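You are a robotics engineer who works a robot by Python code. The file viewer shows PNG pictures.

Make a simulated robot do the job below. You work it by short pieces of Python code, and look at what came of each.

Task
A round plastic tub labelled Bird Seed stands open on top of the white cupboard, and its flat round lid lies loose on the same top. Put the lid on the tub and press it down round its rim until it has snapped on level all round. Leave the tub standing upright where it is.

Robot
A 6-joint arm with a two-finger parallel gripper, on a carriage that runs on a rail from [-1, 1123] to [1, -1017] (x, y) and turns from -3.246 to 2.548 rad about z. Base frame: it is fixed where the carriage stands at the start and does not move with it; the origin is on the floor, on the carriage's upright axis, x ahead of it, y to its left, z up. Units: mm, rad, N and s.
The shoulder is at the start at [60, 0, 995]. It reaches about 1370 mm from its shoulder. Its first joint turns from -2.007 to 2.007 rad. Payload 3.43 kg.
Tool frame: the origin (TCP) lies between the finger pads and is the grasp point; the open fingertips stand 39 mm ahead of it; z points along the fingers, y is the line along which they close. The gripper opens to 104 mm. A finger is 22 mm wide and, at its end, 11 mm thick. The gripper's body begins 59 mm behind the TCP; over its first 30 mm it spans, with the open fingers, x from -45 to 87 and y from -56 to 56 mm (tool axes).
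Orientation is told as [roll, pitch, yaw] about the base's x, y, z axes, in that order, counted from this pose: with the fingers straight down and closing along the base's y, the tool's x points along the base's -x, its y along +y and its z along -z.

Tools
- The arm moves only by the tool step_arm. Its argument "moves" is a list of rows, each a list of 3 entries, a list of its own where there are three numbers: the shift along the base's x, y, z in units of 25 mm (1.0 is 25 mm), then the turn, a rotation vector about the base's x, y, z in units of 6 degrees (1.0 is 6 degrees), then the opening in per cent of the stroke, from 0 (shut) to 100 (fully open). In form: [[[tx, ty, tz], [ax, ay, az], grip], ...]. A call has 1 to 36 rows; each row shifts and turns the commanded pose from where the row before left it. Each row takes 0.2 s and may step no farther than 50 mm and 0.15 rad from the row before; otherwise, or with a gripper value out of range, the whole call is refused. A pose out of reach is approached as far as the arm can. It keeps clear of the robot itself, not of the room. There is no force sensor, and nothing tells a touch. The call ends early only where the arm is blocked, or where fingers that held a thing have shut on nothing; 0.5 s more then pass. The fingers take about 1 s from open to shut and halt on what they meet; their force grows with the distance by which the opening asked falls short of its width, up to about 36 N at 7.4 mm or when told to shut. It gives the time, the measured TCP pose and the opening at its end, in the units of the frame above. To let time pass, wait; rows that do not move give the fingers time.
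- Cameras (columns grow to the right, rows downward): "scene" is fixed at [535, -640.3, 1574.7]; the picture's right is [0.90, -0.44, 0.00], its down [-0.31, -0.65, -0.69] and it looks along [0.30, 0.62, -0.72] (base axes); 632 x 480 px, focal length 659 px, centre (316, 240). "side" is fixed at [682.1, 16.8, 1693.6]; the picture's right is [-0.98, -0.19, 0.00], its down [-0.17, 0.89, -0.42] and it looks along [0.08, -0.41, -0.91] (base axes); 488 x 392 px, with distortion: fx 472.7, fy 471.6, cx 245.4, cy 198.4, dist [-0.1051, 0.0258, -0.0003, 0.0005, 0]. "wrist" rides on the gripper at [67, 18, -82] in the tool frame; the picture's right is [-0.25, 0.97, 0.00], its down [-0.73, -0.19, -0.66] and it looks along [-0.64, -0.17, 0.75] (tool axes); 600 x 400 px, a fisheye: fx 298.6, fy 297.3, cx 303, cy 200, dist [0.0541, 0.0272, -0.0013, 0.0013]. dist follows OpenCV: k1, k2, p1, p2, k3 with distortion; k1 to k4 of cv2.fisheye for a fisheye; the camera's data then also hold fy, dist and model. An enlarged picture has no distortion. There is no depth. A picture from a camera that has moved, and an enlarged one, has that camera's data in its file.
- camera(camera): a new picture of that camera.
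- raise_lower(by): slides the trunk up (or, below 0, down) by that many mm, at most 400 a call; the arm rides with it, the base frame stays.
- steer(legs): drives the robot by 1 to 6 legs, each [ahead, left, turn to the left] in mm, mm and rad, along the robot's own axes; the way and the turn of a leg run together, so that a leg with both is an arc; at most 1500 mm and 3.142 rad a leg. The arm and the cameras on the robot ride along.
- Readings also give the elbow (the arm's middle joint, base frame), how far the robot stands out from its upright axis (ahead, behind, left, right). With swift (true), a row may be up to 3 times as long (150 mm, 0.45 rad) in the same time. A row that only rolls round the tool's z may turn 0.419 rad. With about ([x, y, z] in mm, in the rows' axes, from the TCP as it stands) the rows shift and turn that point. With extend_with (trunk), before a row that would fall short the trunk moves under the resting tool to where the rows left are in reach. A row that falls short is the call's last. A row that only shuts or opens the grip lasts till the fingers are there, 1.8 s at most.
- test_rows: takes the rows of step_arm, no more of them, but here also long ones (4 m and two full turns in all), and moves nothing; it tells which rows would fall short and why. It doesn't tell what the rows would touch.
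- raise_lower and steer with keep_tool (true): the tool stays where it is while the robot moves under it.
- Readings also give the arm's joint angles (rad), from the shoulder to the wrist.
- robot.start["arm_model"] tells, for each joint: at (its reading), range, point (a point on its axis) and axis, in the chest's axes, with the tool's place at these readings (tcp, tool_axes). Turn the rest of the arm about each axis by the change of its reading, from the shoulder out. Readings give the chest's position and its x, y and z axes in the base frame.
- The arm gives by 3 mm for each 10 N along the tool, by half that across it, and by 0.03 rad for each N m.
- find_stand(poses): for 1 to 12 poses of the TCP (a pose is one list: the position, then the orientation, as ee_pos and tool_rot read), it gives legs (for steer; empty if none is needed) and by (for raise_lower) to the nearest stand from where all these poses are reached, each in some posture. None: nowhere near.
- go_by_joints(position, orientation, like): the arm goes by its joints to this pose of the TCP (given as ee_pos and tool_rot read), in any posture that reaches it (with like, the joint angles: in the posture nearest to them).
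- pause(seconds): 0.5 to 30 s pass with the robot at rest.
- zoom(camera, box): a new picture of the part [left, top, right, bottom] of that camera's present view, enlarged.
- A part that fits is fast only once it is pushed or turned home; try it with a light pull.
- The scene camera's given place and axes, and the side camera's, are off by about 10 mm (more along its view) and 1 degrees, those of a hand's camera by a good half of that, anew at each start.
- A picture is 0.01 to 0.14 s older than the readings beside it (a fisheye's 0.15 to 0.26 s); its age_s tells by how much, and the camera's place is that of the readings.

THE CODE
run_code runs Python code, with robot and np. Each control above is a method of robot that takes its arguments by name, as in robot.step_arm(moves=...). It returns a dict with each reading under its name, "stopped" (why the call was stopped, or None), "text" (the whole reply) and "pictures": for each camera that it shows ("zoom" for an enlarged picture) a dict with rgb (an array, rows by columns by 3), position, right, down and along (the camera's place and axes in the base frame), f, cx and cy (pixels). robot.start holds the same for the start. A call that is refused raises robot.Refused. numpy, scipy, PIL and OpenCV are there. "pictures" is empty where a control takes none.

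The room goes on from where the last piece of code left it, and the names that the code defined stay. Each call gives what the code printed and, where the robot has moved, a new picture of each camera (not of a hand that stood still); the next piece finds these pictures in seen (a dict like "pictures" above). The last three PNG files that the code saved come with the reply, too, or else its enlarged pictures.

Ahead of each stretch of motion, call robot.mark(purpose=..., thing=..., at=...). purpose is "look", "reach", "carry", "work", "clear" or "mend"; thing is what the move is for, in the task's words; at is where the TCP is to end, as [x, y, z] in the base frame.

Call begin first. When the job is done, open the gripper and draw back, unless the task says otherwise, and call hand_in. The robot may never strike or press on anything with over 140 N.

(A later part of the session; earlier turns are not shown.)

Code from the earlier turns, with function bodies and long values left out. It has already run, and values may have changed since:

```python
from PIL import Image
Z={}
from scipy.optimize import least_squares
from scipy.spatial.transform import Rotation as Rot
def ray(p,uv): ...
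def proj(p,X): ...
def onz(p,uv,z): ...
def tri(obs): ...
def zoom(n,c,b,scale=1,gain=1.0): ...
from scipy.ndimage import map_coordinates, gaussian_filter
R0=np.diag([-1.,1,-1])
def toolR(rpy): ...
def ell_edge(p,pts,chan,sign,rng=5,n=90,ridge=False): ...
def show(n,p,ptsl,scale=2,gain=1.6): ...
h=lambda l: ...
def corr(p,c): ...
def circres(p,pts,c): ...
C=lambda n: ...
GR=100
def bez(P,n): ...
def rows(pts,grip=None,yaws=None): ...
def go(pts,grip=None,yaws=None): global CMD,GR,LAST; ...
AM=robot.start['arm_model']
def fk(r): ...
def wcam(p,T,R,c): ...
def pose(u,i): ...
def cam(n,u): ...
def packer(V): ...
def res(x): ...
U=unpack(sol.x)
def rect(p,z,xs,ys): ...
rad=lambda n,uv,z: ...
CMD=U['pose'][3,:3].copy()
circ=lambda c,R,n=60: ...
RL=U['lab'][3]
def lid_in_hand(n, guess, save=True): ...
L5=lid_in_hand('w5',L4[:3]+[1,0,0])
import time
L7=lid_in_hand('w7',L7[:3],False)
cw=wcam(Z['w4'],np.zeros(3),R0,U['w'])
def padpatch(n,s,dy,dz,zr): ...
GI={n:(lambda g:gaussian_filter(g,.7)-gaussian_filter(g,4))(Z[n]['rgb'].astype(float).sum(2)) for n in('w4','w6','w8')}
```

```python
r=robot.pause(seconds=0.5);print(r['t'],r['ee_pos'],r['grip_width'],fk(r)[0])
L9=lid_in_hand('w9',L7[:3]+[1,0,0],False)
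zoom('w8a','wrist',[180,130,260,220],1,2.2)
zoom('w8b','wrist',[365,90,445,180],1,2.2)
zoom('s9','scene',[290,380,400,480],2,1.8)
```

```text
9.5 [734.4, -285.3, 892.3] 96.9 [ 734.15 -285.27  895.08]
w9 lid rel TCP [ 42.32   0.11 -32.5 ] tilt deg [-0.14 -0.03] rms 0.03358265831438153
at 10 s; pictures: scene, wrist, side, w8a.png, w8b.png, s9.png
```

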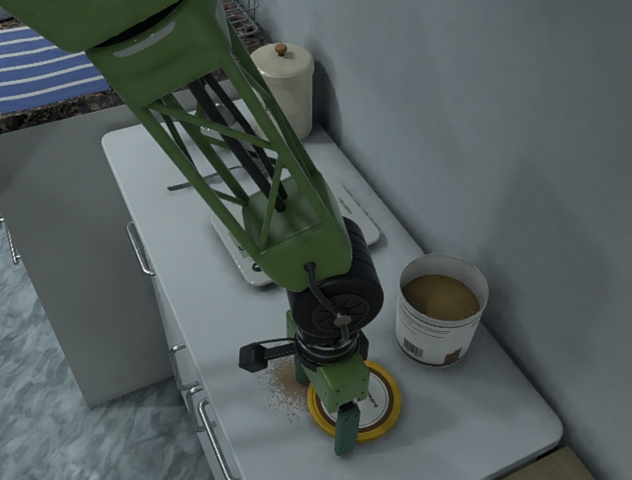

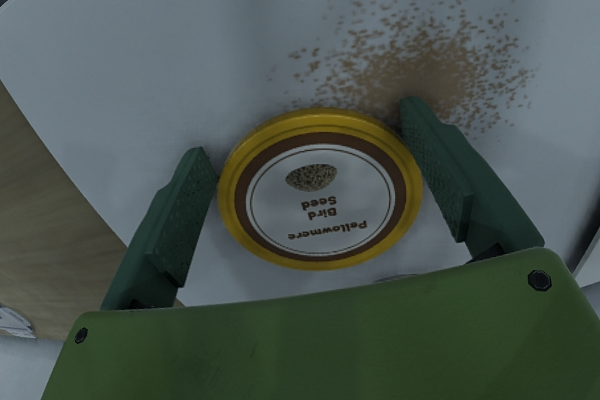

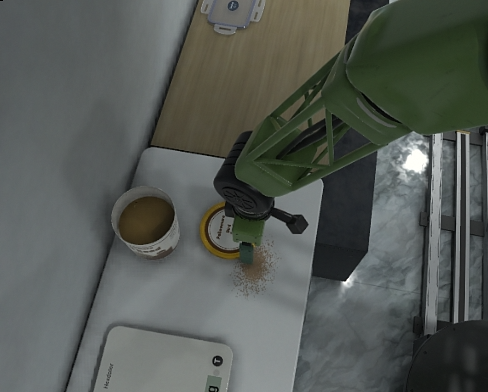

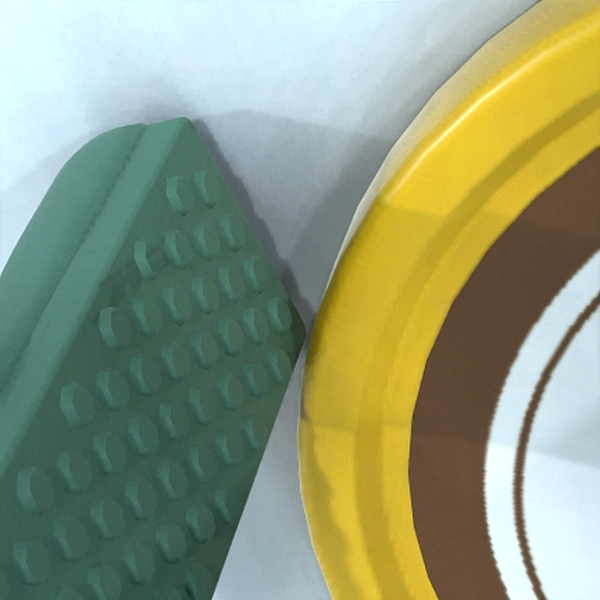

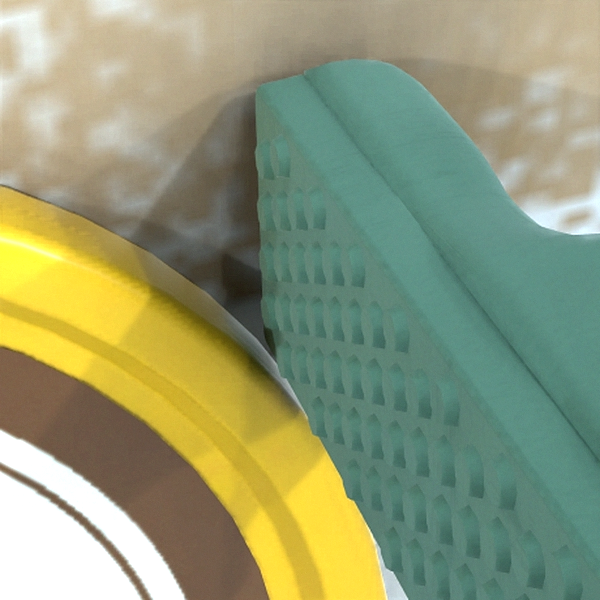

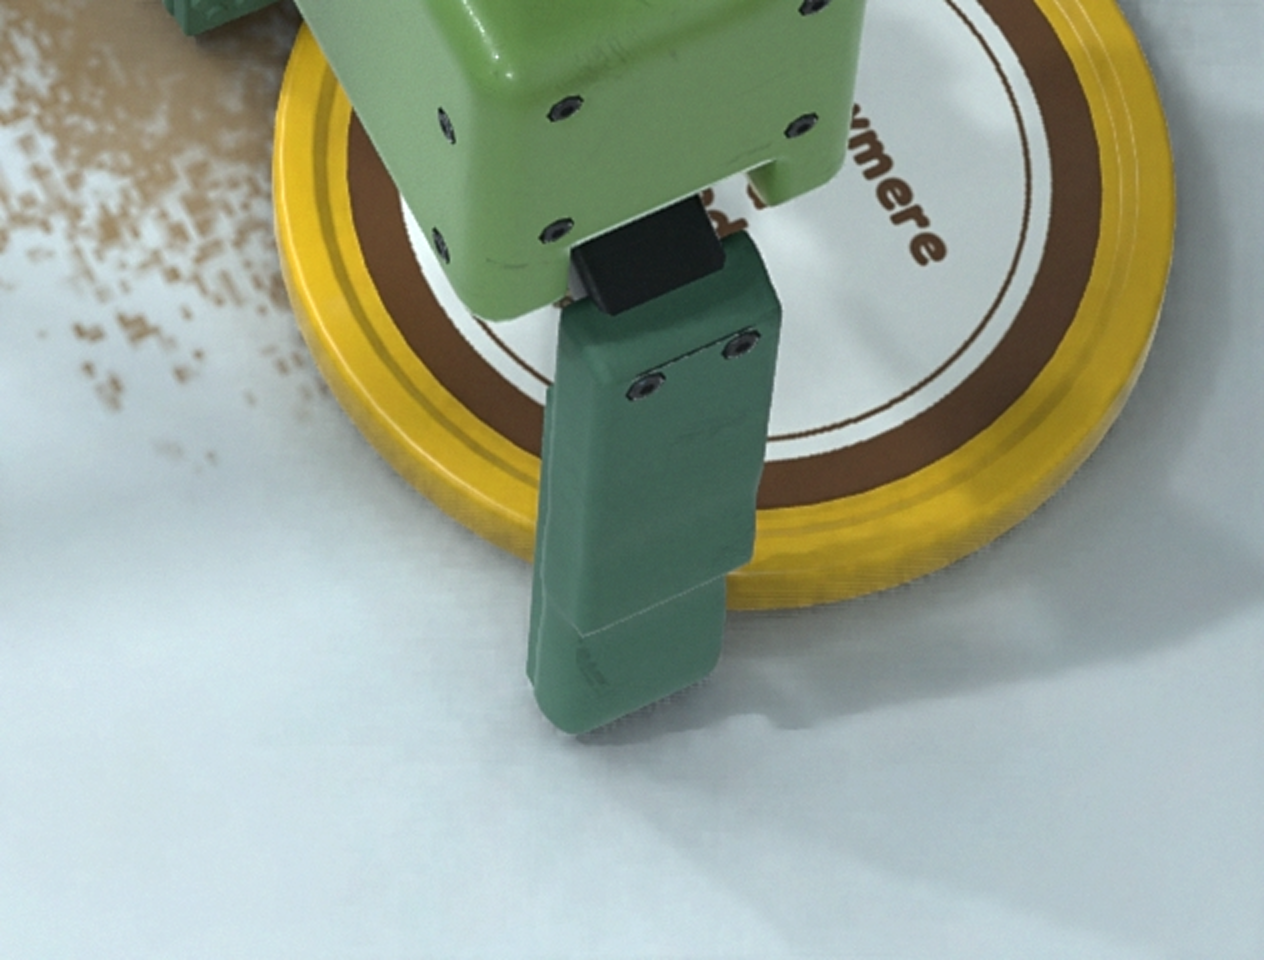

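```python
GI['w9']=(lambda g:gaussian_filter(g,.7)-gaussian_filter(g,4))(Z['w9']['rgb'].astype(float).sum(2))
for s in(-1,1):
    zr=(-38,-20);a=padpatch('w4',s,0,0,zr)
    print(np.round(max((np.corrcoef(a,padpatch('w9',s,dy,dz,zr))[0,1],dy,dz) for dy in np.arange(0,5,.1) for dz in np.arange(-3,2,.1)),2))
ZT=854.6
print('front edge',onz(C('s_front'),h([(352,2),(470,310),(530,465),(620,690),(725,955)]),ZT),onz(C('d_all'),h([(668,250),(636,490),(595,780)]),ZT))
print('side edge',onz(C('d_all'),h([(260,153),(640,218)]),ZT))
for x in (595,600,605,610):
    c=C('s_front');d=ray(c,h([(535,580),(670,955)]));print('handle',c['position']+d*((x-c['position'][0])/d[:,:1]))
def rpy(R): return [float(v) for v in Rot.from_matrix(R@R0.T).as_euler('xyz')]
def horiz(az,up,pitch=0):
    z=np.array([np.cos(az)*np.cos(pitch),np.sin(az)*np.cos(pitch),-np.sin(pitch)]);y=up*np.array([np.cos(az)*np.sin(pitch),np.sin(az)*np.sin(pitch),np.cos(pitch)]);return np.stack([np.cross(y,z),y,z],1)
for az in (0,-.35,.35,-.7,.7):
  for up in (1,-1):
    R=horiz(az,up);z=R[:,2]
    ps=[np.array([655,-285,858])-z*85,np.array([655,-285,858])-z*115,np.array([655,-285,980])-z*85,np.array([915,-245,968])-z*95]
    print(az,up,np.round(rpy(R),2),robot.find_stand(poses=[list(map(float,p))+rpy(R) for p in ps])['text'].replace('\n',' '))
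zoom('d_r','side',[290,100,488,392],2,1.8)
```

```text
[ 0.94  3.5  -1.2 ]
[ 0.81  3.5  -1.3 ]
front edge [[ 615.    -34.66  854.6 ]
 [ 613.09 -139.78  854.6 ]
 [ 612.35 -187.2   854.6 ]
 [ 611.96 -250.67  854.6 ]
 [ 611.35 -317.86  854.6 ]] [[ 618.95 -410.05  854.6 ]
 [ 616.1  -213.99  854.6 ]
 [ 614.74  -16.93  854.6 ]]
side edge [[ 960.58 -432.8   854.6 ]
 [ 644.72 -433.95  854.6 ]]
handle [[ 595.   -276.23  954.37]
 [ 595.   -345.78  925.25]]
handle [[ 600.   -241.85  896.97]
 [ 600.   -317.83  865.16]]
handle [[ 605.   -207.46  839.58]
 [ 605.   -289.89  805.06]]
handle [[ 610.   -173.07  782.18]
 [ 610.   -261.95  744.97]]
0 1 [ 1.57  0.   -1.57] legs: [[0.3, 299.7, 0.0], [0.0, 0.0, 0.524]] by: 0.0
0 -1 [-1.57  0.    1.57] legs: [[0.3, 299.7, 0.0], [0.0, 0.0, 0.524]] by: 0.0
-0.35 1 [ 1.57  0.   -1.92] legs: None by: None
-0.35 -1 [-1.57  0.    1.22] legs: None by: None
0.35 1 [ 1.57  0.   -1.22] legs: [[0.0, 0.0, -0.524]] by: 300.0
0.35 -1 [-1.57  0.    1.92] legs: [[0.0, 0.0, -0.524]] by: 300.0
-0.7 1 [ 1.57  0.   -2.27] legs: [[0.1, -75.3, 0.0]] by: 300.0
-0.7 -1 [-1.57  0.    0.87] legs: [[0.1, -75.3, 0.0]] by: 300.0
0.7 1 [ 1.57  0.   -0.87] legs: [[0.0, 0.0, -0.524]] by: 0.0
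0.7 -1 [-1.57  0.    2.27] legs: [[0.0, 0.0, -0.524]] by: 0.0
at 10 s; pictures: scene, wrist, side, d_r.png
```

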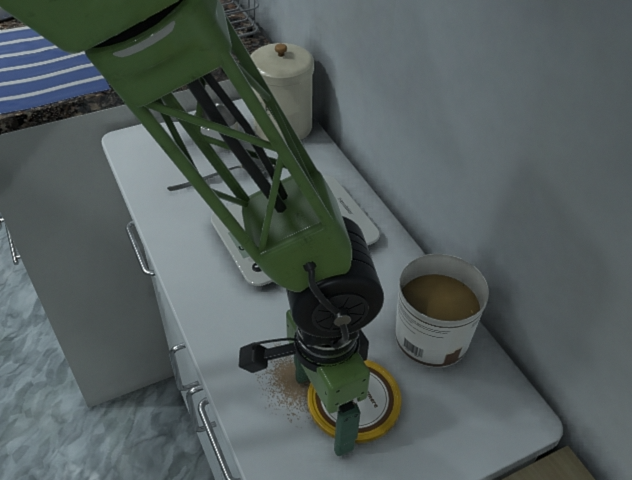

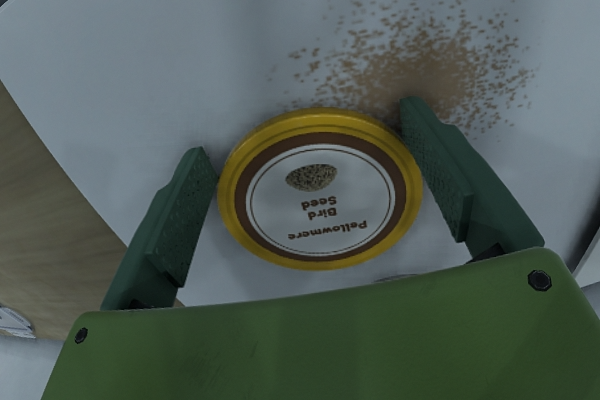

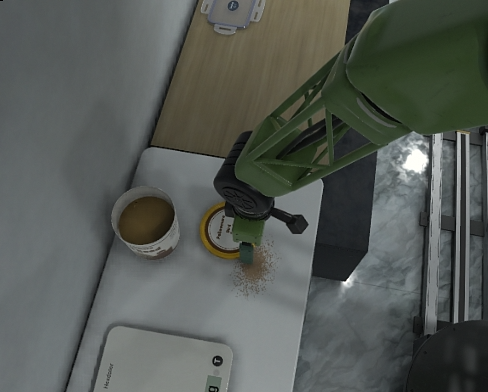

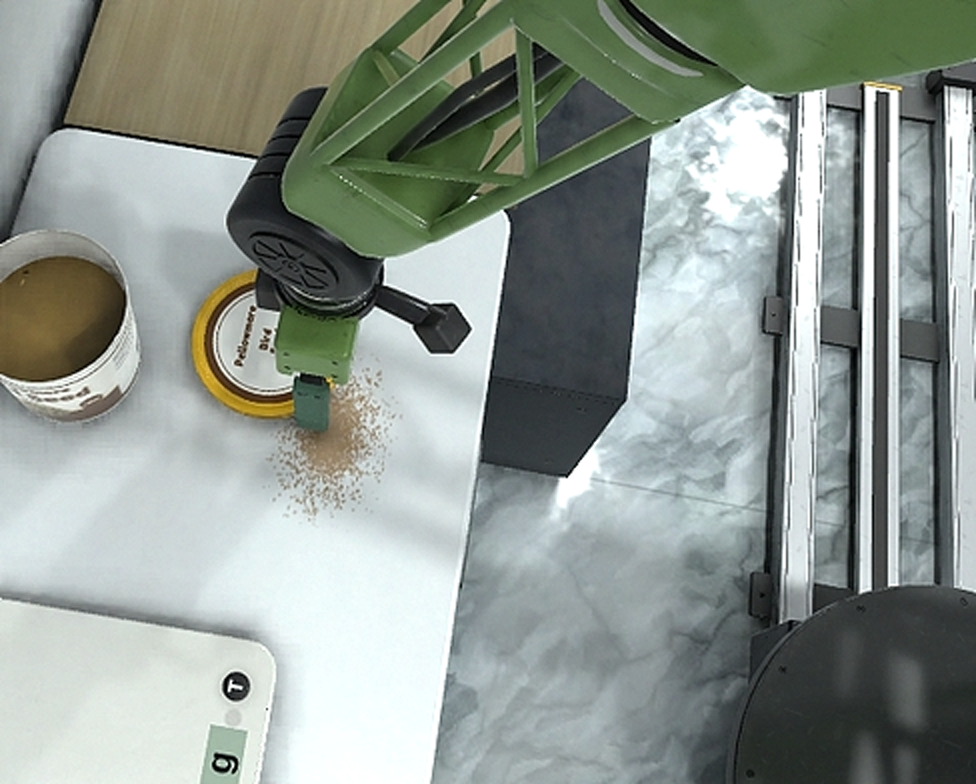

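```python
c=C('d_r');b=onz(c,h((568,477)),0)[0];print('dark box foot',b,[ (z,onz(c,h((626,398)),z)[0][:2]) for z in (200,300,400,500)])
LAST=r
def fkq(q,cy=-110.9,hd=0.0014,cz=996.1):
    A=Rot.from_rotvec([0,0,hd]).as_matrix()
    return fk({'joint angles':q,'chest axes':A.T,'chest position':[0,cy,cz]})
for q2,q4 in((0.6,1.8),(1.05,2.3),(0.85,2.1)):
    s=''
    for q1 in np.arange(-1.6,1.61,.2):
        T,R=fkq([q1,q2,0,q4,0,-1.0,0])
        t=robot.find_stand(poses=[list(map(float,T))+rpy(R)])
        s+=' %.1f:%s'%(q1,'ok' if (t['legs']==[] and t['by']==0) else 'X')
    print(q2,q4,s)
print(t)
```

```text
dark box foot [ 420.6  -473.26    0.  ] [(200, array([ 390.41, -532.76])), (300, array([ 409.93, -496.27])), (400, array([ 429.45, -459.77])), (500, array([ 448.97, -423.27]))]
0.6 1.8  -1.6:ok -1.4:ok -1.2:ok -1.0:X -0.8:X -0.6:X -0.4:X -0.2:ok -0.0:ok 0.2:ok 0.4:X 0.6:X 0.8:X 1.0:X 1.2:ok 1.4:ok 1.6:ok
1.05 2.3  -1.6:ok -1.4:ok -1.2:ok -1.0:X -0.8:X -0.6:X -0.4:X -0.2:ok -0.0:ok 0.2:ok 0.4:X 0.6:X 0.8:X 1.0:X 1.2:ok 1.4:ok 1.6:ok
0.85 2.1  -1.6:ok -1.4:ok -1.2:ok -1.0:X -0.8:X -0.6:X -0.4:X -0.2:ok -0.0:ok 0.2:ok 0.4:X 0.6:X 0.8:X 1.0:X 1.2:ok 1.4:ok 1.6:ok
{'stopped': None, 'text': 'legs: []\nby: 0.0', 'legs': [], 'by': 0.0, 'pictures': {}}
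at 10 s; pictures: scene, wrist, side
```

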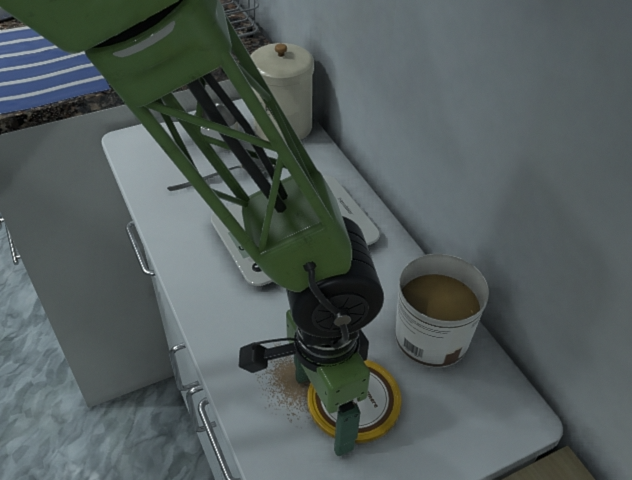

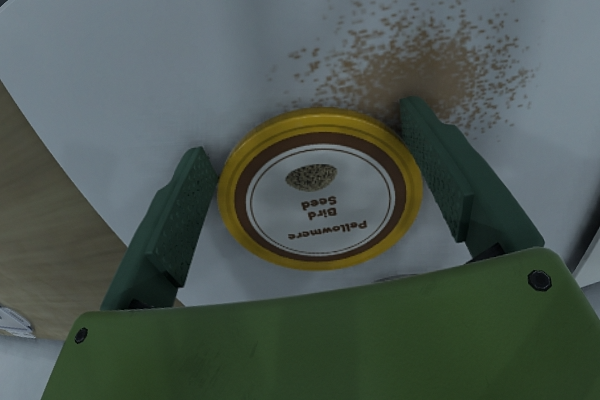

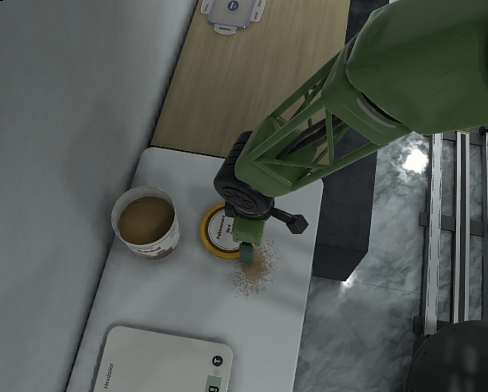

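```python
T3=U['pose'][3,:3]
def onx(c,uv,x):
    d=ray(c,uv);return c['position']+d*((x-c['position'][0])/d[:,:1])
for dx in (40,45): print(dx,onx(C('s3'),h([(765,277),(779,150)]),T3[0]+dx)-T3,onx(C('d3'),h([(355,283),(351,225)]),T3[0]+dx)-T3)
# wall: match the hand's shadow between the start pictures
def rectx(p,x,ys,zs):
    Y,Zz=np.meshgrid(ys,zs);uv=proj(p,np.stack([np.full(Y.size,x),Y.ravel(),Zz.ravel()],1))
    return map_coordinates(p['rgb'].astype(float).mean(2),[uv[:,1]-.5,uv[:,0]-.5],order=1).reshape(Y.shape)
ims=[]
for x in (1000,1015,1030,1045):
    ims.append(np.vstack([rectx(C(n),x,np.arange(-100,-400,-1.),np.arange(1100,800,-1.)) for n in('s_all','w_f','d_all')]))
Image.fromarray(np.clip((np.hstack(ims)-40)*3.2,0,255).astype(np.uint8)).save('wall.png')
```

```text
40 [[ 40.   -19.45  73.44]
 [ 40.   -19.56 108.59]] [[ 40.    29.27 100.7 ]
 [ 40.    28.35 130.11]]
45 [[ 45.   -11.86  60.44]
 [ 45.   -11.97  96.38]] [[45.   12.85 59.95]
 [45.   11.87 91.13]]
at 10 s; pictures: wall.png
```

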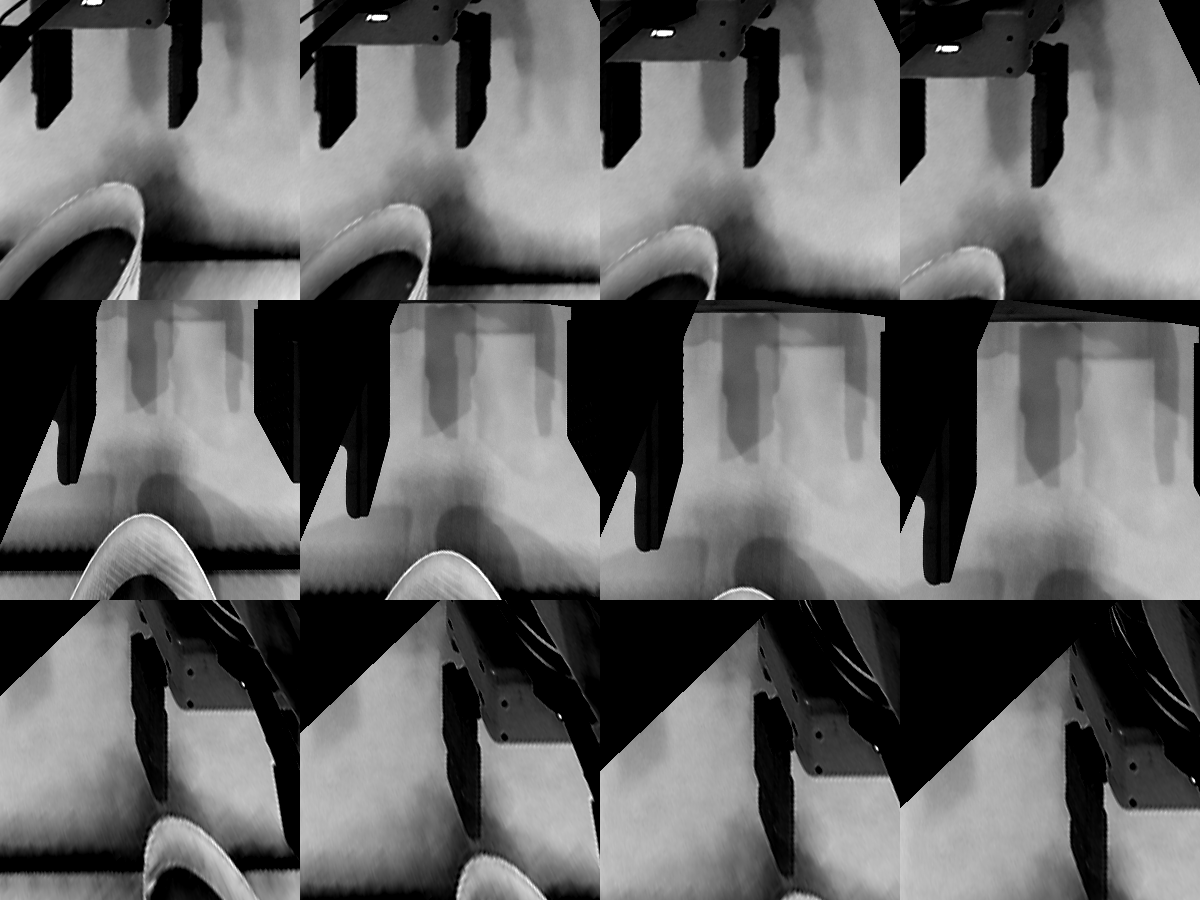

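```python
from scipy.spatial.transform import Slerp
RC=R0.copy();CMD=np.array([734.2,-285.3,894.1])
Ry=lambda d:Rot.from_euler('y',d,degrees=True).as_matrix()
Rz=lambda d:Rot.from_euler('z',d,degrees=True).as_matrix()
def ease(n): t=np.arange(1,n+1)/n;return 3*t**2-2*t**3
def slerp(Ra,Rb,u): return list(Slerp([0,1],Rot.from_matrix([Ra,Rb]))(np.clip(u,0,1)).as_matrix())
def rows(pts,grip=None,Rs=None):
    out=[];c=CMD.copy();R=RC.copy()
    for i,p in enumerate(pts):
        g=GR if grip is None else (grip[i] if np.ndim(grip) else grip)
        Rn=R if Rs is None else Rs[i]
        out.append([list(map(float,(np.array(p)-c)/25)),list(map(float,np.degrees(Rot.from_matrix(Rn@R.T).as_rotvec())/6)),float(g)]);c=np.array(p,float);R=Rn
    return out
def go(pts,grip=None,Rs=None):
    global CMD,GR,LAST,RC
    m=rows(pts,grip,Rs);t=robot.test_rows(moves=m)['text']
    assert t.startswith('every row'),t
    r=robot.step_arm(moves=m);CMD=np.array(pts[-1],float);GR=m[-1][2];LAST=r
    if Rs is not None: RC=Rs[-1].copy()
    print('t',r['t'],'cmd',CMD,'pos',r['ee_pos'],'fk',fk(r)[0],'rot',r['tool_rot'],'grip',r['grip_width'],'stopped',r['stopped'],'q',r['joint angles']);return r
robot.mark(purpose='reach',thing='lid',at=[819,-285.3,895.5])
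p=bez([CMD,[730,-285.3,925],[823,-285.3,925],[819,-285.3,895.5]],9)
r=go(p,None,slerp(RC,Ry(-10)@R0,ease(9)))
zoom('s10','scene',[280,280,480,470],1,1.8);zoom('d10','side',[120,170,290,290],1,1.8)
```

```text
t 11.7 cmd [ 819.  -285.3  895.5] pos [820.1, -285.4, 894.4] fk [ 819.76 -285.08  895.5 ] rot [0.001, -0.176, 0.001] grip 96.9 stopped None q [0.239, 0.709, 0.0, 1.939, 0.133, 0.326, -0.361]
at 12 s; pictures: scene, wrist, side, s10.png, d10.png
```

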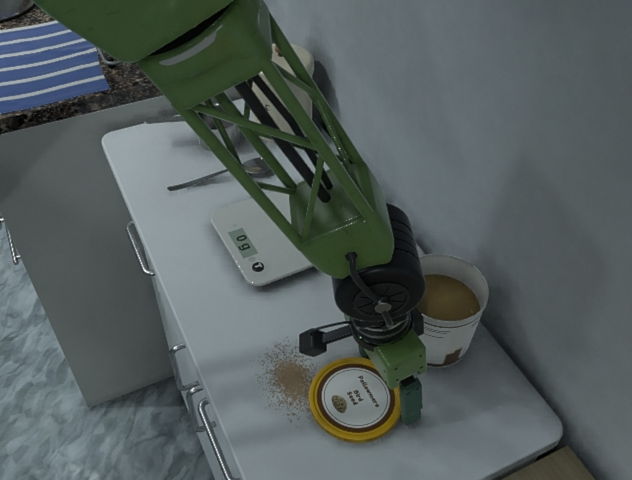

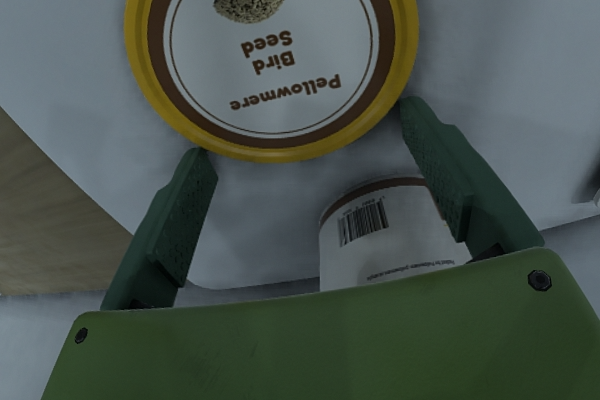

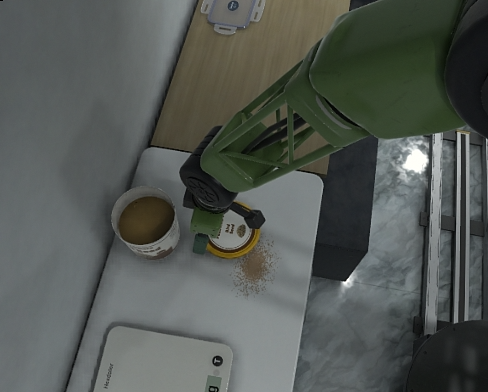

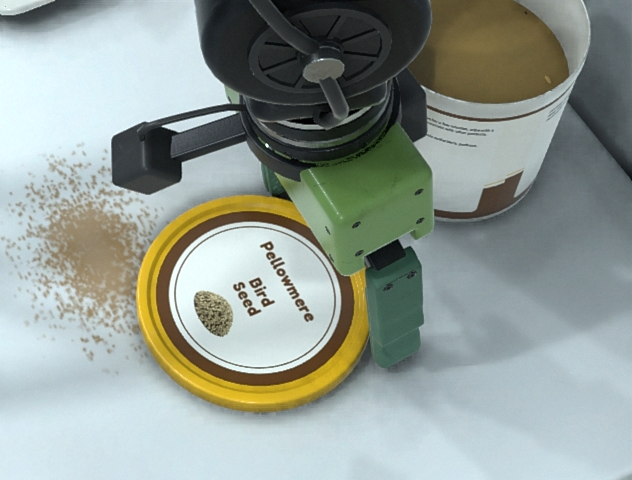

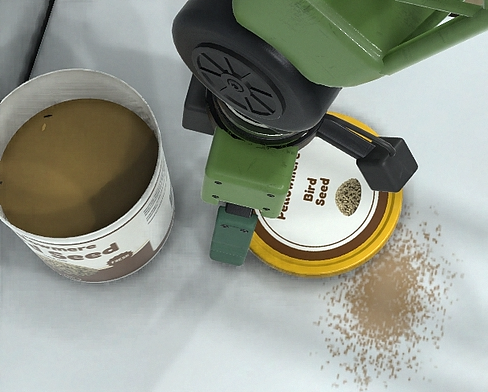

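```python
robot.mark(purpose='work',thing='lid',at=[682,-285.3,895.5])
r=go(bez([CMD,[682,-285.3,895.5]],11))
zoom('s11','scene',[160,350,360,480],2,1.6);zoom('d11','side',[240,180,360,300],2,1.6);zoom('w11','wrist',[80,0,480,230],1,1.6)
```

```text
t 14.3 cmd [ 682.  -285.3  895.5] pos [682.4, -283.8, 897.9] fk [ 682.23 -285.78  897.64] rot [0.001, -0.176, 0.001] grip 96.9 stopped None q [0.293, 0.609, 0.0, 2.239, 0.394, 0.134, -0.681]
at 14 s; pictures: scene, wrist, side, s11.png, d11.png, w11.png
```

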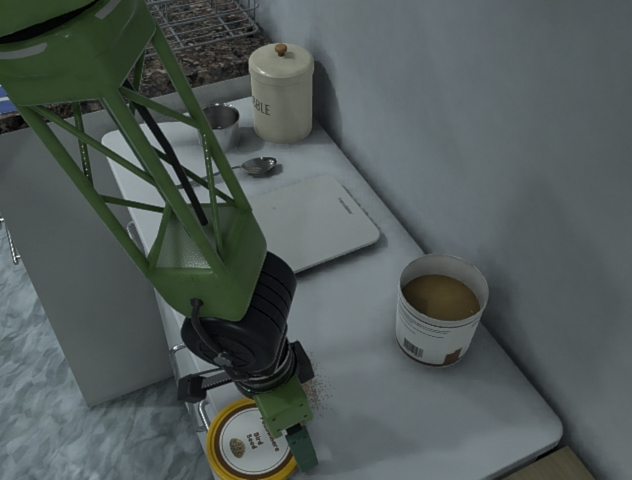

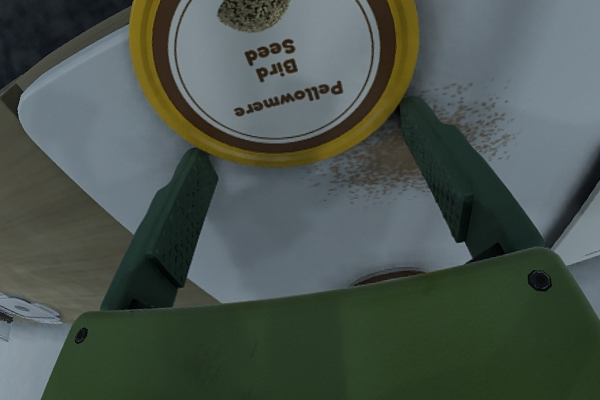

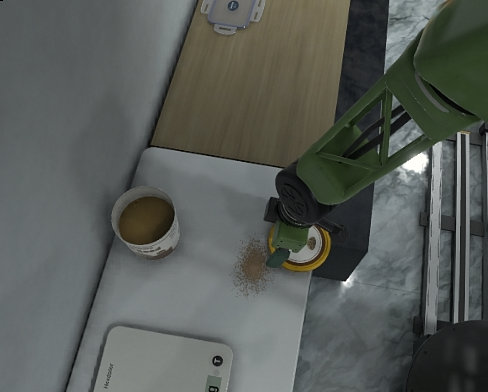

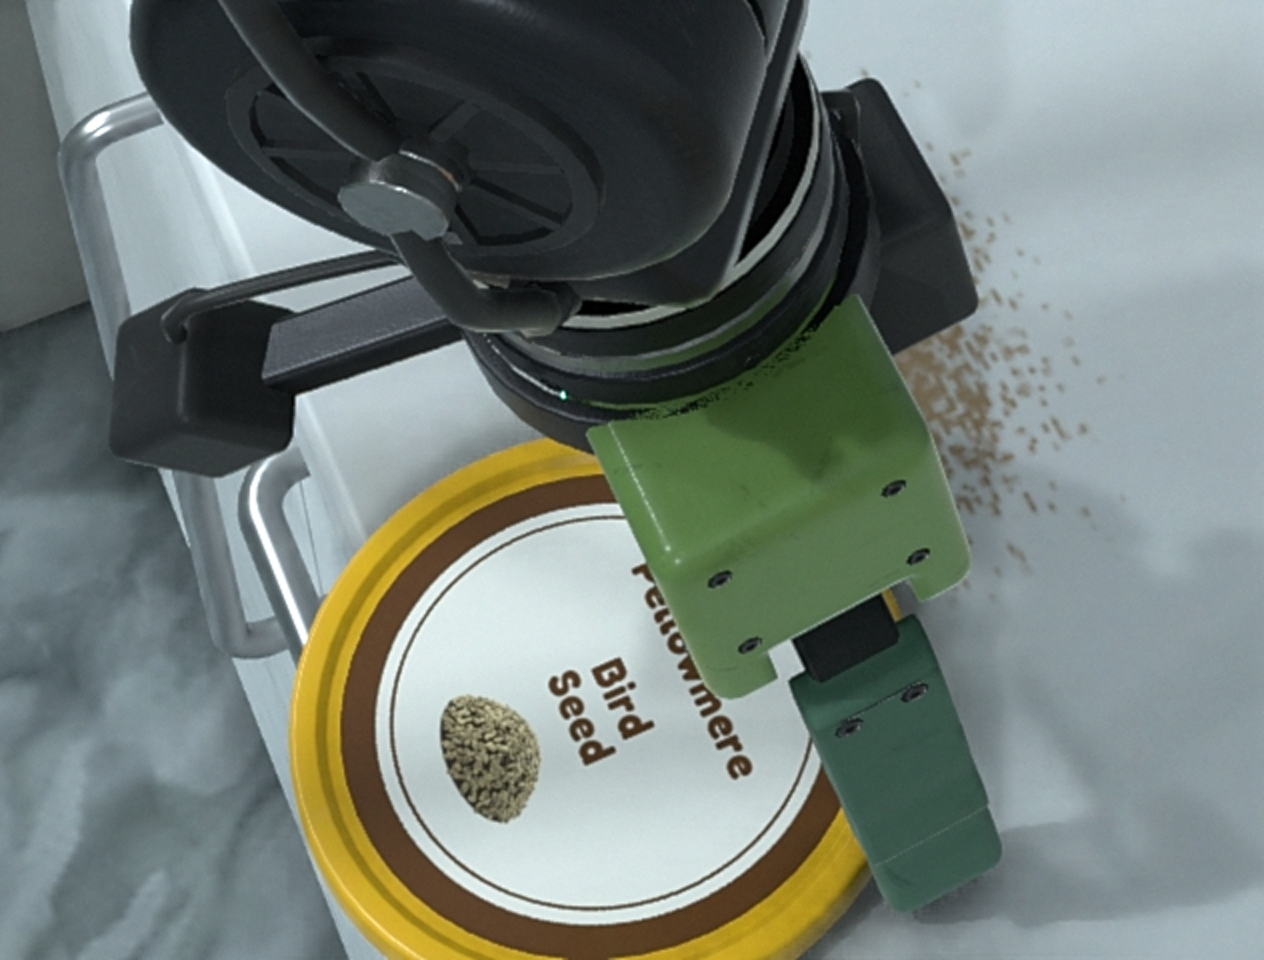

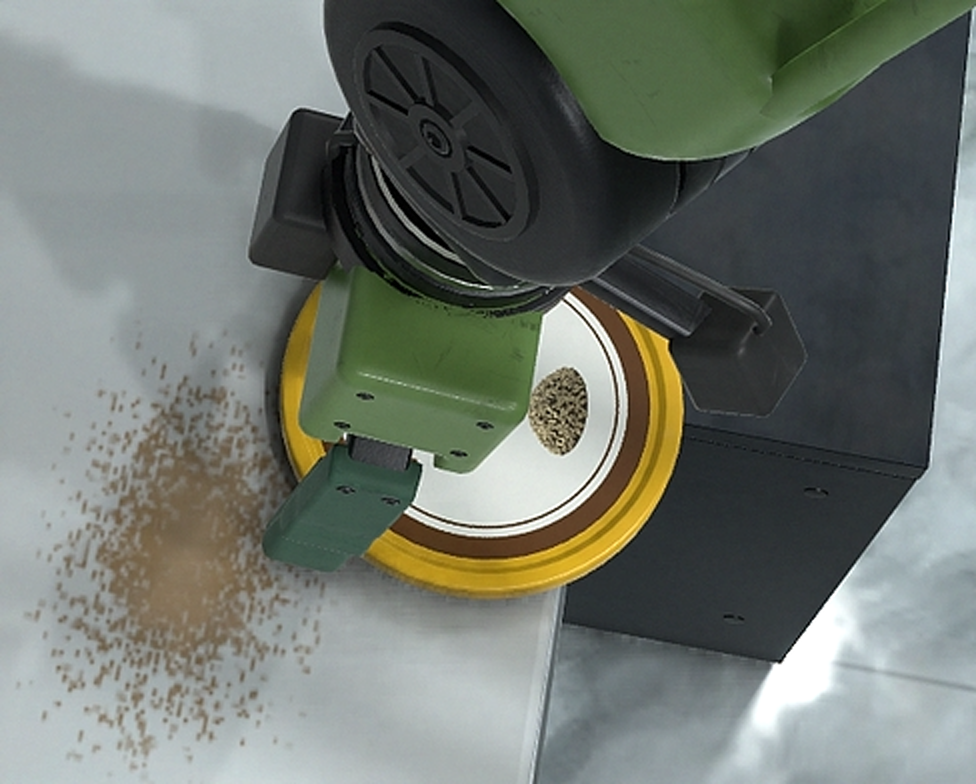

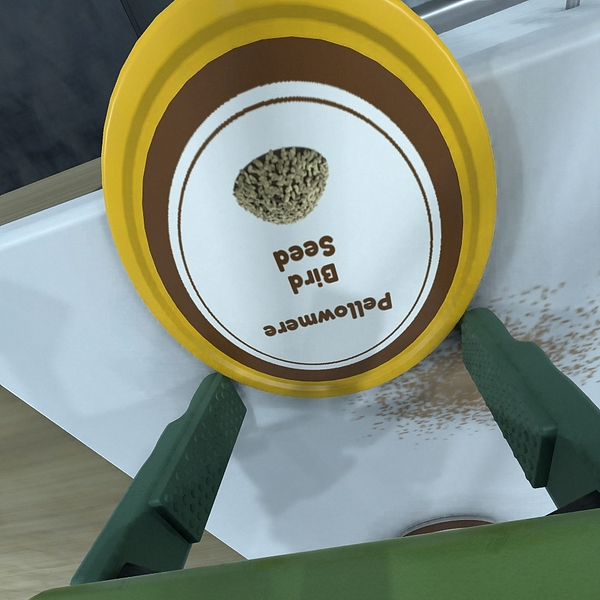

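```python
def lab_pts(p,c,guess,N=(0,0),rngs=(10,4),n=90,R=None):
    # points on the brown/yellow edge of the label, near a guessed circle
    R=R or RL
    X=circ(guess,R,n);X[:,2]-=(X[:,:2]-guess[:2])@np.array(N);X2=guess+(X-guess)*1.02
    P=proj(c,X);D=proj(c,X2)-P;Tn=np.roll(P,-1,0)-np.roll(P,1,0);Nn=np.stack([Tn[:,1],-Tn[:,0]],1);Nn/=np.linalg.norm(Nn,axis=1,keepdims=True);Nn*=np.sign((Nn*D).sum(1))[:,None]
    im=p['rgb'].astype(float);img=gaussian_filter(im@[1,1,-2.],.8);H,W=img.shape;out=[];rng=rngs[0];d=np.arange(-rng,rng+.01,.1)
    for q,nn in zip(P,Nn):
        if not(rng+5<q[0]<W-rng-5 and rng+5<q[1]<H-rng-5): continue
        L=q+d[:,None]*nn;v=map_coordinates(img,[L[:,1]-.5,L[:,0]-.5],order=1);g=np.gradient(gaussian_filter(v,4));e=L[np.argmax(g)]
        a=im[int(e[1]+3*nn[1]),int(e[0]+3*nn[0])];b=im[int(e[1]-3*nn[1]),int(e[0]-3*nn[0])]
        if a[0]>a[1]>2*a[2] and b[0]>1.15*b[1] and a[1]>1.4*b[1]: out.append(e)
    return np.array(out).reshape(-1,2)
def fit_lid(cs,guess,N=(0,0),free=True,rngs=(10,4)):
    x=np.r_[guess,N].astype(float)
    for rng in rngs:
        P=[lab_pts(c,c,x[:3],x[3:],(rng,)) for c in cs]
        def f(y):
            Nn=np.array([y[3],y[4],1.]);Nn/=np.linalg.norm(Nn);r=[]
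            for c,pts in zip(cs,P):
                if len(pts)==0: continue
                d=ray(c,pts);t=((y[:3]-c['position'])@Nn)/(d@Nn);r+=list(np.linalg.norm(c['position']+d*t[:,None]-y[:3],axis=1)-RL)
            if not free: r+=list((y[2:]-np.r_[guess[2],N])*[100,1e4,1e4])
            return np.array(r)
        s=least_squares(f,x,loss='soft_l1',f_scale=.2);x=s.x
    print('lid',x[:3],'tilt deg (down toward +x,+y)',np.degrees(np.arctan(x[3:])),'n',[len(p) for p in P],'rms',round(s.fun.std(),3));return x
L11=fit_lid([C('s11'),C('d11')],np.array([646,-285.3,861.6]))
lo,hi=np.array(AM['range']).T
def ik(T,R,q0,stand):
    idx=[0,1,3,4,5,6]
    def f(v):
        q=np.zeros(7);q[idx]=v;t,r_=fkq(q,*stand);return np.r_[(t-T)/300,Rot.from_matrix(r_@R.T).as_rotvec()]
    s=least_squares(f,np.array(q0)[idx]);q=np.zeros(7);q[idx]=s.x;return q,s.cost
def sim(way,q,stand,n=15):
    T,R=fkq(q,*stand);print('from',T,np.round(rpy(R),2))
    for T2,R2 in way:
        Q=[]
        for u,Rr in zip(np.arange(1,n+1)/n,slerp(R,R2,np.arange(1,n+1)/n)):
            q,c=ik(T+(np.array(T2)-T)*u,Rr,q,stand);Q.append(q)
        Q=np.array(Q);print(np.array(T2),q,'margin',round(min((Q-lo)[:,[0,1,3,4,5,6]].min(),(hi-Q)[:,[0,1,3,4,5,6]].min()),2),'max|q1|',round(abs(Q[:,0]).max(),2),'maxstep',round(abs(np.diff(Q,axis=0)).max(),2))
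        T,R=np.array(T2,float),R2
    return q
qn,_=ik(np.array([690,-285,930]),RC,LAST['joint angles'],(-110.9,0.0014,996.1))
for stand,az in (((190,-.68,996),0),((230,-.69,996),-.2)):
  for up in (1,-1):
    print(stand,az,up);H=horiz(az,up);z=H[:,2]
    sim([(L11[:3]-z*115,H),(L11[:3]-z*75,H),(L11[:3]-z*75+[0,0,110],H),(np.array([915,-245,970])-z*80,H),(np.array([915,-245,990])-z*110,H),([860,-245,1010],Ry(-20)@R0),([900,-195,1000],Ry(-20)@R0),([955,-245,990],Ry(-20)@R0)],qn,stand)
```

```text
lid [ 646.56 -285.87  861.79] tilt deg (down toward +x,+y) [-0.03  0.09] n [49, 38] rms 0.043
(190, -0.68, 996) 0 1
from [ 426.25 -379.84  929.9 ] [-0.   -0.17 -0.68]
[ 531.56 -285.87  861.79] [ 0.34  1.03  0.    2.43  2.1   1.74 -1.84] margin 0.13 max|q1| 0.41 maxstep 0.36
[ 571.56 -285.87  861.79] [ 0.27  1.02  0.    2.39  2.17  1.72 -1.79] margin 0.14 max|q1| 0.33 maxstep 0.0
[ 571.56 -285.87  971.79] [ 0.27  0.82  0.    2.42  2.19  1.63 -1.65] margin 0.14 max|q1| 0.27 maxstep 0.01
[ 835. -245.  970.] [-0.07  0.86  0.    2.06  2.53  1.39 -1.45] margin 0.16 max|q1| 0.25 maxstep 0.03
[ 805. -245.  990.] [-0.05  0.82  0.    2.12  2.5   1.41 -1.45] margin 0.34 max|q1| 0.07 maxstep 0.0
[ 860 -245 1010] [-0.19  0.69  0.    1.64  0.33  0.52 -0.76] margin 0.45 max|q1| 0.19 maxstep 0.22
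[ 900 -195 1000] [-0.26  0.72  0.    1.61  0.29  0.51 -0.65] margin 0.92 max|q1| 0.26 maxstep 0.01
[ 955 -245  990] [-0.24  0.81  0.    1.42  0.26  0.61 -0.63] margin 0.96 max|q1| 0.26 maxstep 0.01
(190, -0.68, 996) 0 -1
from [ 426.25 -379.84  929.9 ] [-0.   -0.17 -0.68]
[ 531.56 -285.87  861.79] [ 0.34  1.03  0.    2.43 -1.04 -1.74 -1.84] margin -0.01 max|q1| 0.34 maxstep 1.15
[ 571.56 -285.87  861.79] [ 0.27  1.02  0.    2.39 -0.97 -1.72 -1.79] margin 0.14 max|q1| 0.33 maxstep 0.0
[ 571.56 -285.87  971.79] [ 0.27  0.82  0.    2.42 -0.96 -1.63 -1.65] margin 0.14 max|q1| 0.27 maxstep 0.01
[ 835. -245.  970.] [-0.07  0.86  0.    2.06 -0.62 -1.39 -1.45] margin 0.16 max|q1| 0.25 maxstep 0.03
[ 805. -245.  990.] [-0.05  0.82  0.    2.12 -0.64 -1.41 -1.45] margin 0.44 max|q1| 0.07 maxstep 0.0
[ 860 -245 1010] [-0.19  0.69  0.    1.64 -2.81 -0.52  2.38] margin 0.05 max|q1| 0.2 maxstep 1.21
[ 900 -195 1000] [-0.26  0.72  0.    1.61 -2.85 -0.51  2.49] margin 0.01 max|q1| 0.26 maxstep 0.01
[ 955 -245  990] [-0.24  0.81  0.    1.42 -2.88 -0.61  2.51] margin -0.02 max|q1| 0.26 maxstep 0.01
(230, -0.69, 996) -0.2 1
from [ 420.54 -344.07  929.9 ] [-0.   -0.17 -0.69]
[ 533.85 -263.02  861.79] [ 0.29  1.04  0.    2.47  2.33  1.83 -1.83] margin 0.1 max|q1| 0.39 maxstep 0.41
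[ 573.06 -270.97  861.79] [ 0.24  1.02  0.    2.41  2.4   1.79 -1.77] margin 0.1 max|q1| 0.28 maxstep 0.0
[ 573.06 -270.97  971.79] [ 0.24  0.82  0.    2.44  2.41  1.66 -1.65] margin 0.12 max|q1| 0.24 maxstep 0.01
[ 836.59 -229.11  970.  ] [-0.11  0.86  0.    2.08  2.76  1.38 -1.49] margin 0.11 max|q1| 0.21 maxstep 0.03
[ 807.19 -223.15  990.  ] [-0.1   0.82  0.    2.14  2.74  1.4  -1.5 ] margin 0.11 max|q1| 0.11 maxstep 0.0
[ 860 -245 1010] [-0.16  0.72  0.    1.59  0.34  0.56 -0.79] margin 0.22 max|q1| 0.16 maxstep 0.23
[ 900 -195 1000] [-0.23  0.74  0.    1.57  0.3   0.54 -0.69] margin 0.97 max|q1| 0.23 maxstep 0.01
[ 955 -245  990] [-0.21  0.84  0.    1.36  0.27  0.65 -0.67] margin 1.01 max|q1| 0.23 maxstep 0.01
(230, -0.69, 996) -0.2 -1
from [ 420.54 -344.07  929.9 ] [-0.   -0.17 -0.69]
[ 533.85 -263.02  861.79] [ 0.29  1.04  0.    2.47 -0.81 -1.83 -1.83] margin -0.01 max|q1| 0.29 maxstep 0.64
[ 573.06 -270.97  861.79] [ 0.24  1.02  0.    2.41 -0.75 -1.79 -1.77] margin 0.1 max|q1| 0.28 maxstep 0.0
[ 573.06 -270.97  971.79] [ 0.24  0.82  0.    2.44 -0.73 -1.66 -1.65] margin 0.12 max|q1| 0.24 maxstep 0.01
[ 836.59 -229.11  970.  ] [-0.11  0.86  0.    2.08 -0.39 -1.38 -1.49] margin 0.14 max|q1| 0.21 maxstep 0.03
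[ 807.19 -223.15  990.  ] [-0.1   0.82  0.    2.14 -0.4  -1.4  -1.5 ] margin 0.43 max|q1| 0.11 maxstep 0.0
[ 860 -245 1010] [-0.16  0.72  0.    1.59 -2.81 -0.56  2.35] margin 0.06 max|q1| 0.18 maxstep 1.43
[ 900 -195 1000] [-0.23  0.74  0.    1.57 -2.84 -0.54  2.45] margin 0.02 max|q1| 0.23 maxstep 0.01
[ 955 -245  990] [-0.21  0.84  0.    1.36 -2.88 -0.65  2.47] margin -0.01 max|q1| 0.23 maxstep 0.01
at 14 s; pictures: none, as the robot has not moved
```

```python
robot.mark(purpose='reach',thing='lid',at=[570,-286,859])
r=go(bez([CMD,[687,-285.3,915],[680,-285.3,938]],4))
r=robot.steer(legs=[[-110,298,-0.71]]);print(r['text']);LAST=r
```

```text
t 15.5 cmd [ 680.  -285.3  938. ] pos [680.0, -284.2, 937.7] fk [ 680.22 -285.22  938.89] rot [0.001, -0.176, 0.001] grip 96.9 stopped None q [0.293, 0.546, 0.0, 2.224, 0.25, 0.208, -0.532]
t: 17.9
ee_pos: [403.0, -368.8, 936.4]
tool_rot: [0.001, -0.177, -0.706]
grip_width: 96.9
joint angles: [0.291, 0.546, 0.0, 2.224, 0.251, 0.208, -0.532]
elbow: [262.0, -166.8, 1558.9]
trunk travel left (down, up): [-610.0, 380.0]
robot x, y, heading: [0.2, 204.0, -0.703]
stands out: [1047.0, 848.0, 960.0, 1191.0]
chest position: [-0.9, 205.2, 995.0]
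chest axes: [[0.7603, -0.6496, 0.0001], [0.6496, 0.7603, 0.0], [-0.0001, 0.0001, 1.0]]
at 18 s; pictures: scene, wrist, side
```

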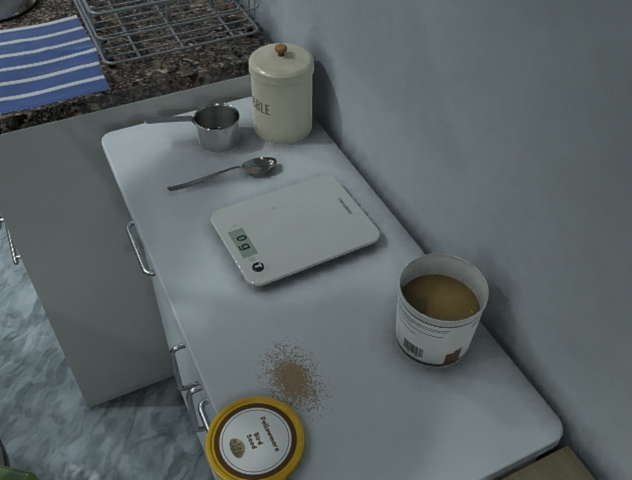

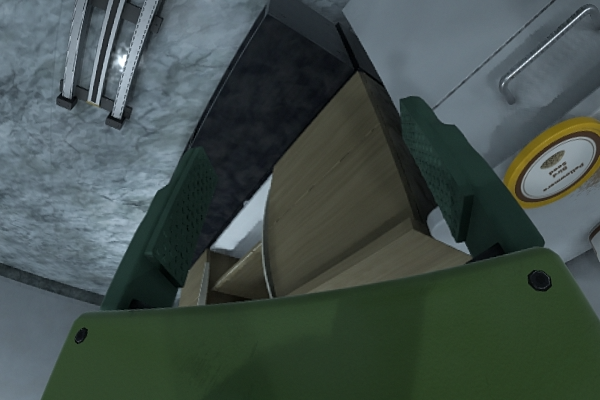

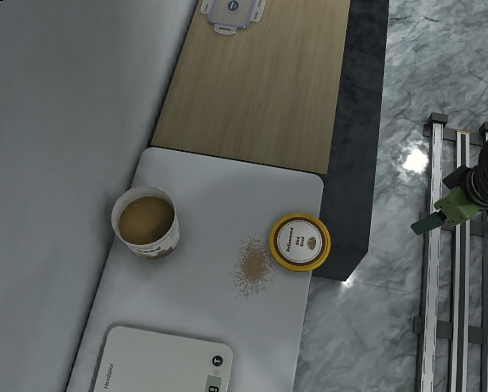

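```python
STAND=(205.0,-0.7072,995.0)
RC=Rz(np.degrees(-0.7075))@Ry(-10.05)@R0;CMD=(fk(LAST)[0]+np.array(LAST['ee_pos']))/2
H=horiz(0,1)
qa,_=ik(CMD,RC,LAST['joint angles'],STAND);qb,_=ik(np.array([540,-285.9,858.6]),H,[.34,1.03,0,2.43,2.1,1.74,-1.84],STAND)
def trap(n,a=.25):
    t=(np.arange(n)+.5)/n;v=np.minimum(1,np.minimum(t,1-t)/a);return np.cumsum(v)/v.sum()
u=trap(22);W=[fkq(qa+(qb-qa)*s,*STAND) for s in u]
tips=np.array([T+39*R[:,2] for T,R in W]);print(qa,qb,tips[::3],tips[:,0].max())
assert tips[:,0].max()<581
robot.mark(purpose='reach',thing='lid',at=[570,-286,859])
r=go([w[0] for w in W]+[W[-1][0]],list(np.r_[np.full(8,93),np.linspace(93,26,10),np.full(5,26)]),[w[1] for w in W]+[W[-1][1]])
zoom('s12','scene',[110,350,310,480],2,1.6);zoom('d12','side',[260,180,420,310],2,1.6);zoom('w12','wrist',[180,60,420,300],2,1.8)
```

```text
[ 0.29  0.55  0.    2.23  0.25  0.21 -0.53] [ 0.31  1.03  0.    2.4   2.11  1.72 -1.81] [[ 407.61 -370.71  896.53]
 [ 401.79 -326.49  868.56]
 [ 415.95 -238.59  839.03]
 [ 463.01 -176.24  839.79]
 [ 523.   -165.83  854.36]
 [ 569.36 -206.59  863.97]
 [ 581.45 -264.59  861.46]
 [ 579.   -285.9   858.6 ]] 581.4500427633246
Traceback (most recent call last):
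  File "code27", line 10, in <module>
    assert tips[:,0].max()<581
           ^^^^^^^^^^^^^^^^^^^
AssertionError
at 18 s; pictures: none, as the robot has not moved
```

```python
Tb=np.array([540,-285.9,858.6]);n=20;u=trap(n)
Rs=slerp(RC,H,u);wa=CMD-214.5*RC[:,2];wb=Tb-214.5*H[:,2]
P=[wa+(wb-wa)*s+214.5*R[:,2]+np.array([-22,22,22])*np.sin(np.pi*s) for s,R in zip(u,Rs)]
q=qa;Q=[]
for T,R in zip(P,Rs): q,_=ik(T,R,q,STAND);Q.append(q)
Q=np.array(Q);tips=np.array([T+39*R[:,2] for T,R in zip(P,Rs)]);print(Q[::2],tips[::2],np.abs(np.diff(Q,axis=0)).max())
m=rows(P,None,Rs);print(max(np.linalg.norm(x[1]) for x in m)*np.radians(6),robot.test_rows(moves=m)['text'])
```

```text
[[ 0.29  0.55  0.    2.23  0.3   0.21 -0.58]
 [ 0.29  0.56  0.    2.25  0.75  0.21 -0.98]
 [ 0.3   0.58  0.    2.3   1.41  0.3  -1.56]
 [ 0.31  0.63  0.    2.36  1.76  0.5  -1.82]
 [ 0.31  0.68  0.    2.4   1.92  0.72 -1.9 ]
 [ 0.31  0.75  0.    2.43  2.    0.96 -1.92]
 [ 0.31  0.83  0.    2.44  2.05  1.2  -1.91]
 [ 0.31  0.92  0.    2.43  2.08  1.43 -1.88]
 [ 0.31  0.99  0.    2.41  2.1   1.61 -1.84]
 [ 0.31  1.02  0.    2.4   2.11  1.71 -1.81]] [[ 409.71 -371.52  897.43]
 [ 421.13 -355.5   887.97]
 [ 444.33 -325.91  873.64]
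 [ 473.52 -295.12  862.89]
 [ 502.   -273.06  858.03]
 [ 528.47 -260.88  856.89]
 [ 551.27 -258.82  857.59]
 [ 568.46 -266.11  858.61]
 [ 576.82 -277.64  858.87]
 [ 578.85 -284.93  858.65]] 0.34743925300954226
0.11231662160455493 every row is in reach
at 18 s; pictures: scene, wrist, side
```

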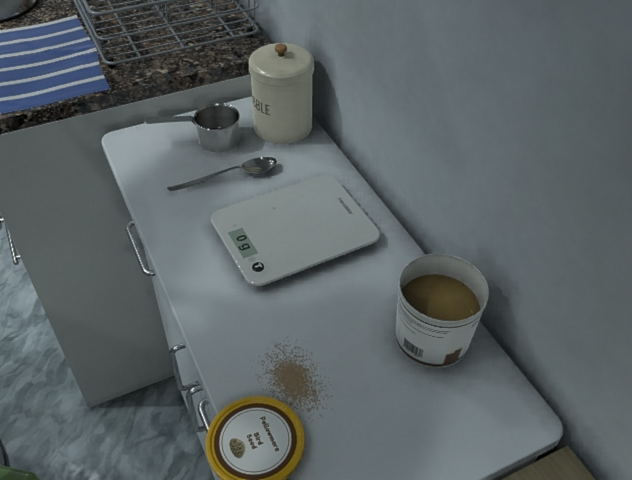

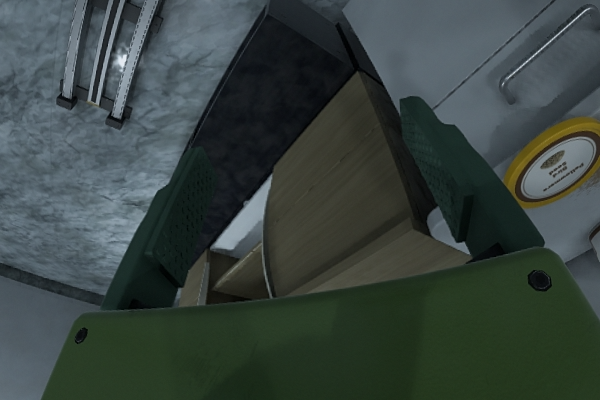

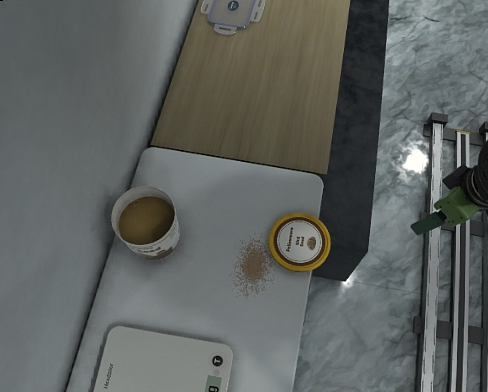

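```python
P=[wa+(wb-wa)*s+214.5*R[:,2]+np.array([-10,0,10])*np.sin(np.pi*s) for s,R in zip(u,Rs)]
print(max((T+39*R[:,2])[0] for T,R in zip(P,Rs)))
robot.mark(purpose='reach',thing='lid',at=[572,-286,859])
r=go(P+[P[-1]],list(np.r_[np.full(8,93),np.linspace(93,24,9),np.full(4,24)]),Rs+[Rs[-1]])
zoom('s12','scene',[110,350,310,480],2,1.6);zoom('d12','side',[260,180,420,310],2,1.6);zoom('w12','wrist',[180,60,420,300],2,1.8)
```

```text
579.2752173439953
t 22.4 cmd [ 540.  -285.9  858.6] pos [538.8, -285.6, 858.7] fk [ 539.53 -286.11  858.76] rot [1.567, 0.003, -1.572] grip 24.9 stopped None q [0.311, 1.025, 0.0, 2.396, 2.11, 1.716, -1.808]
at 22 s; pictures: scene, wrist, side, s12.png, d12.png, w12.png
```

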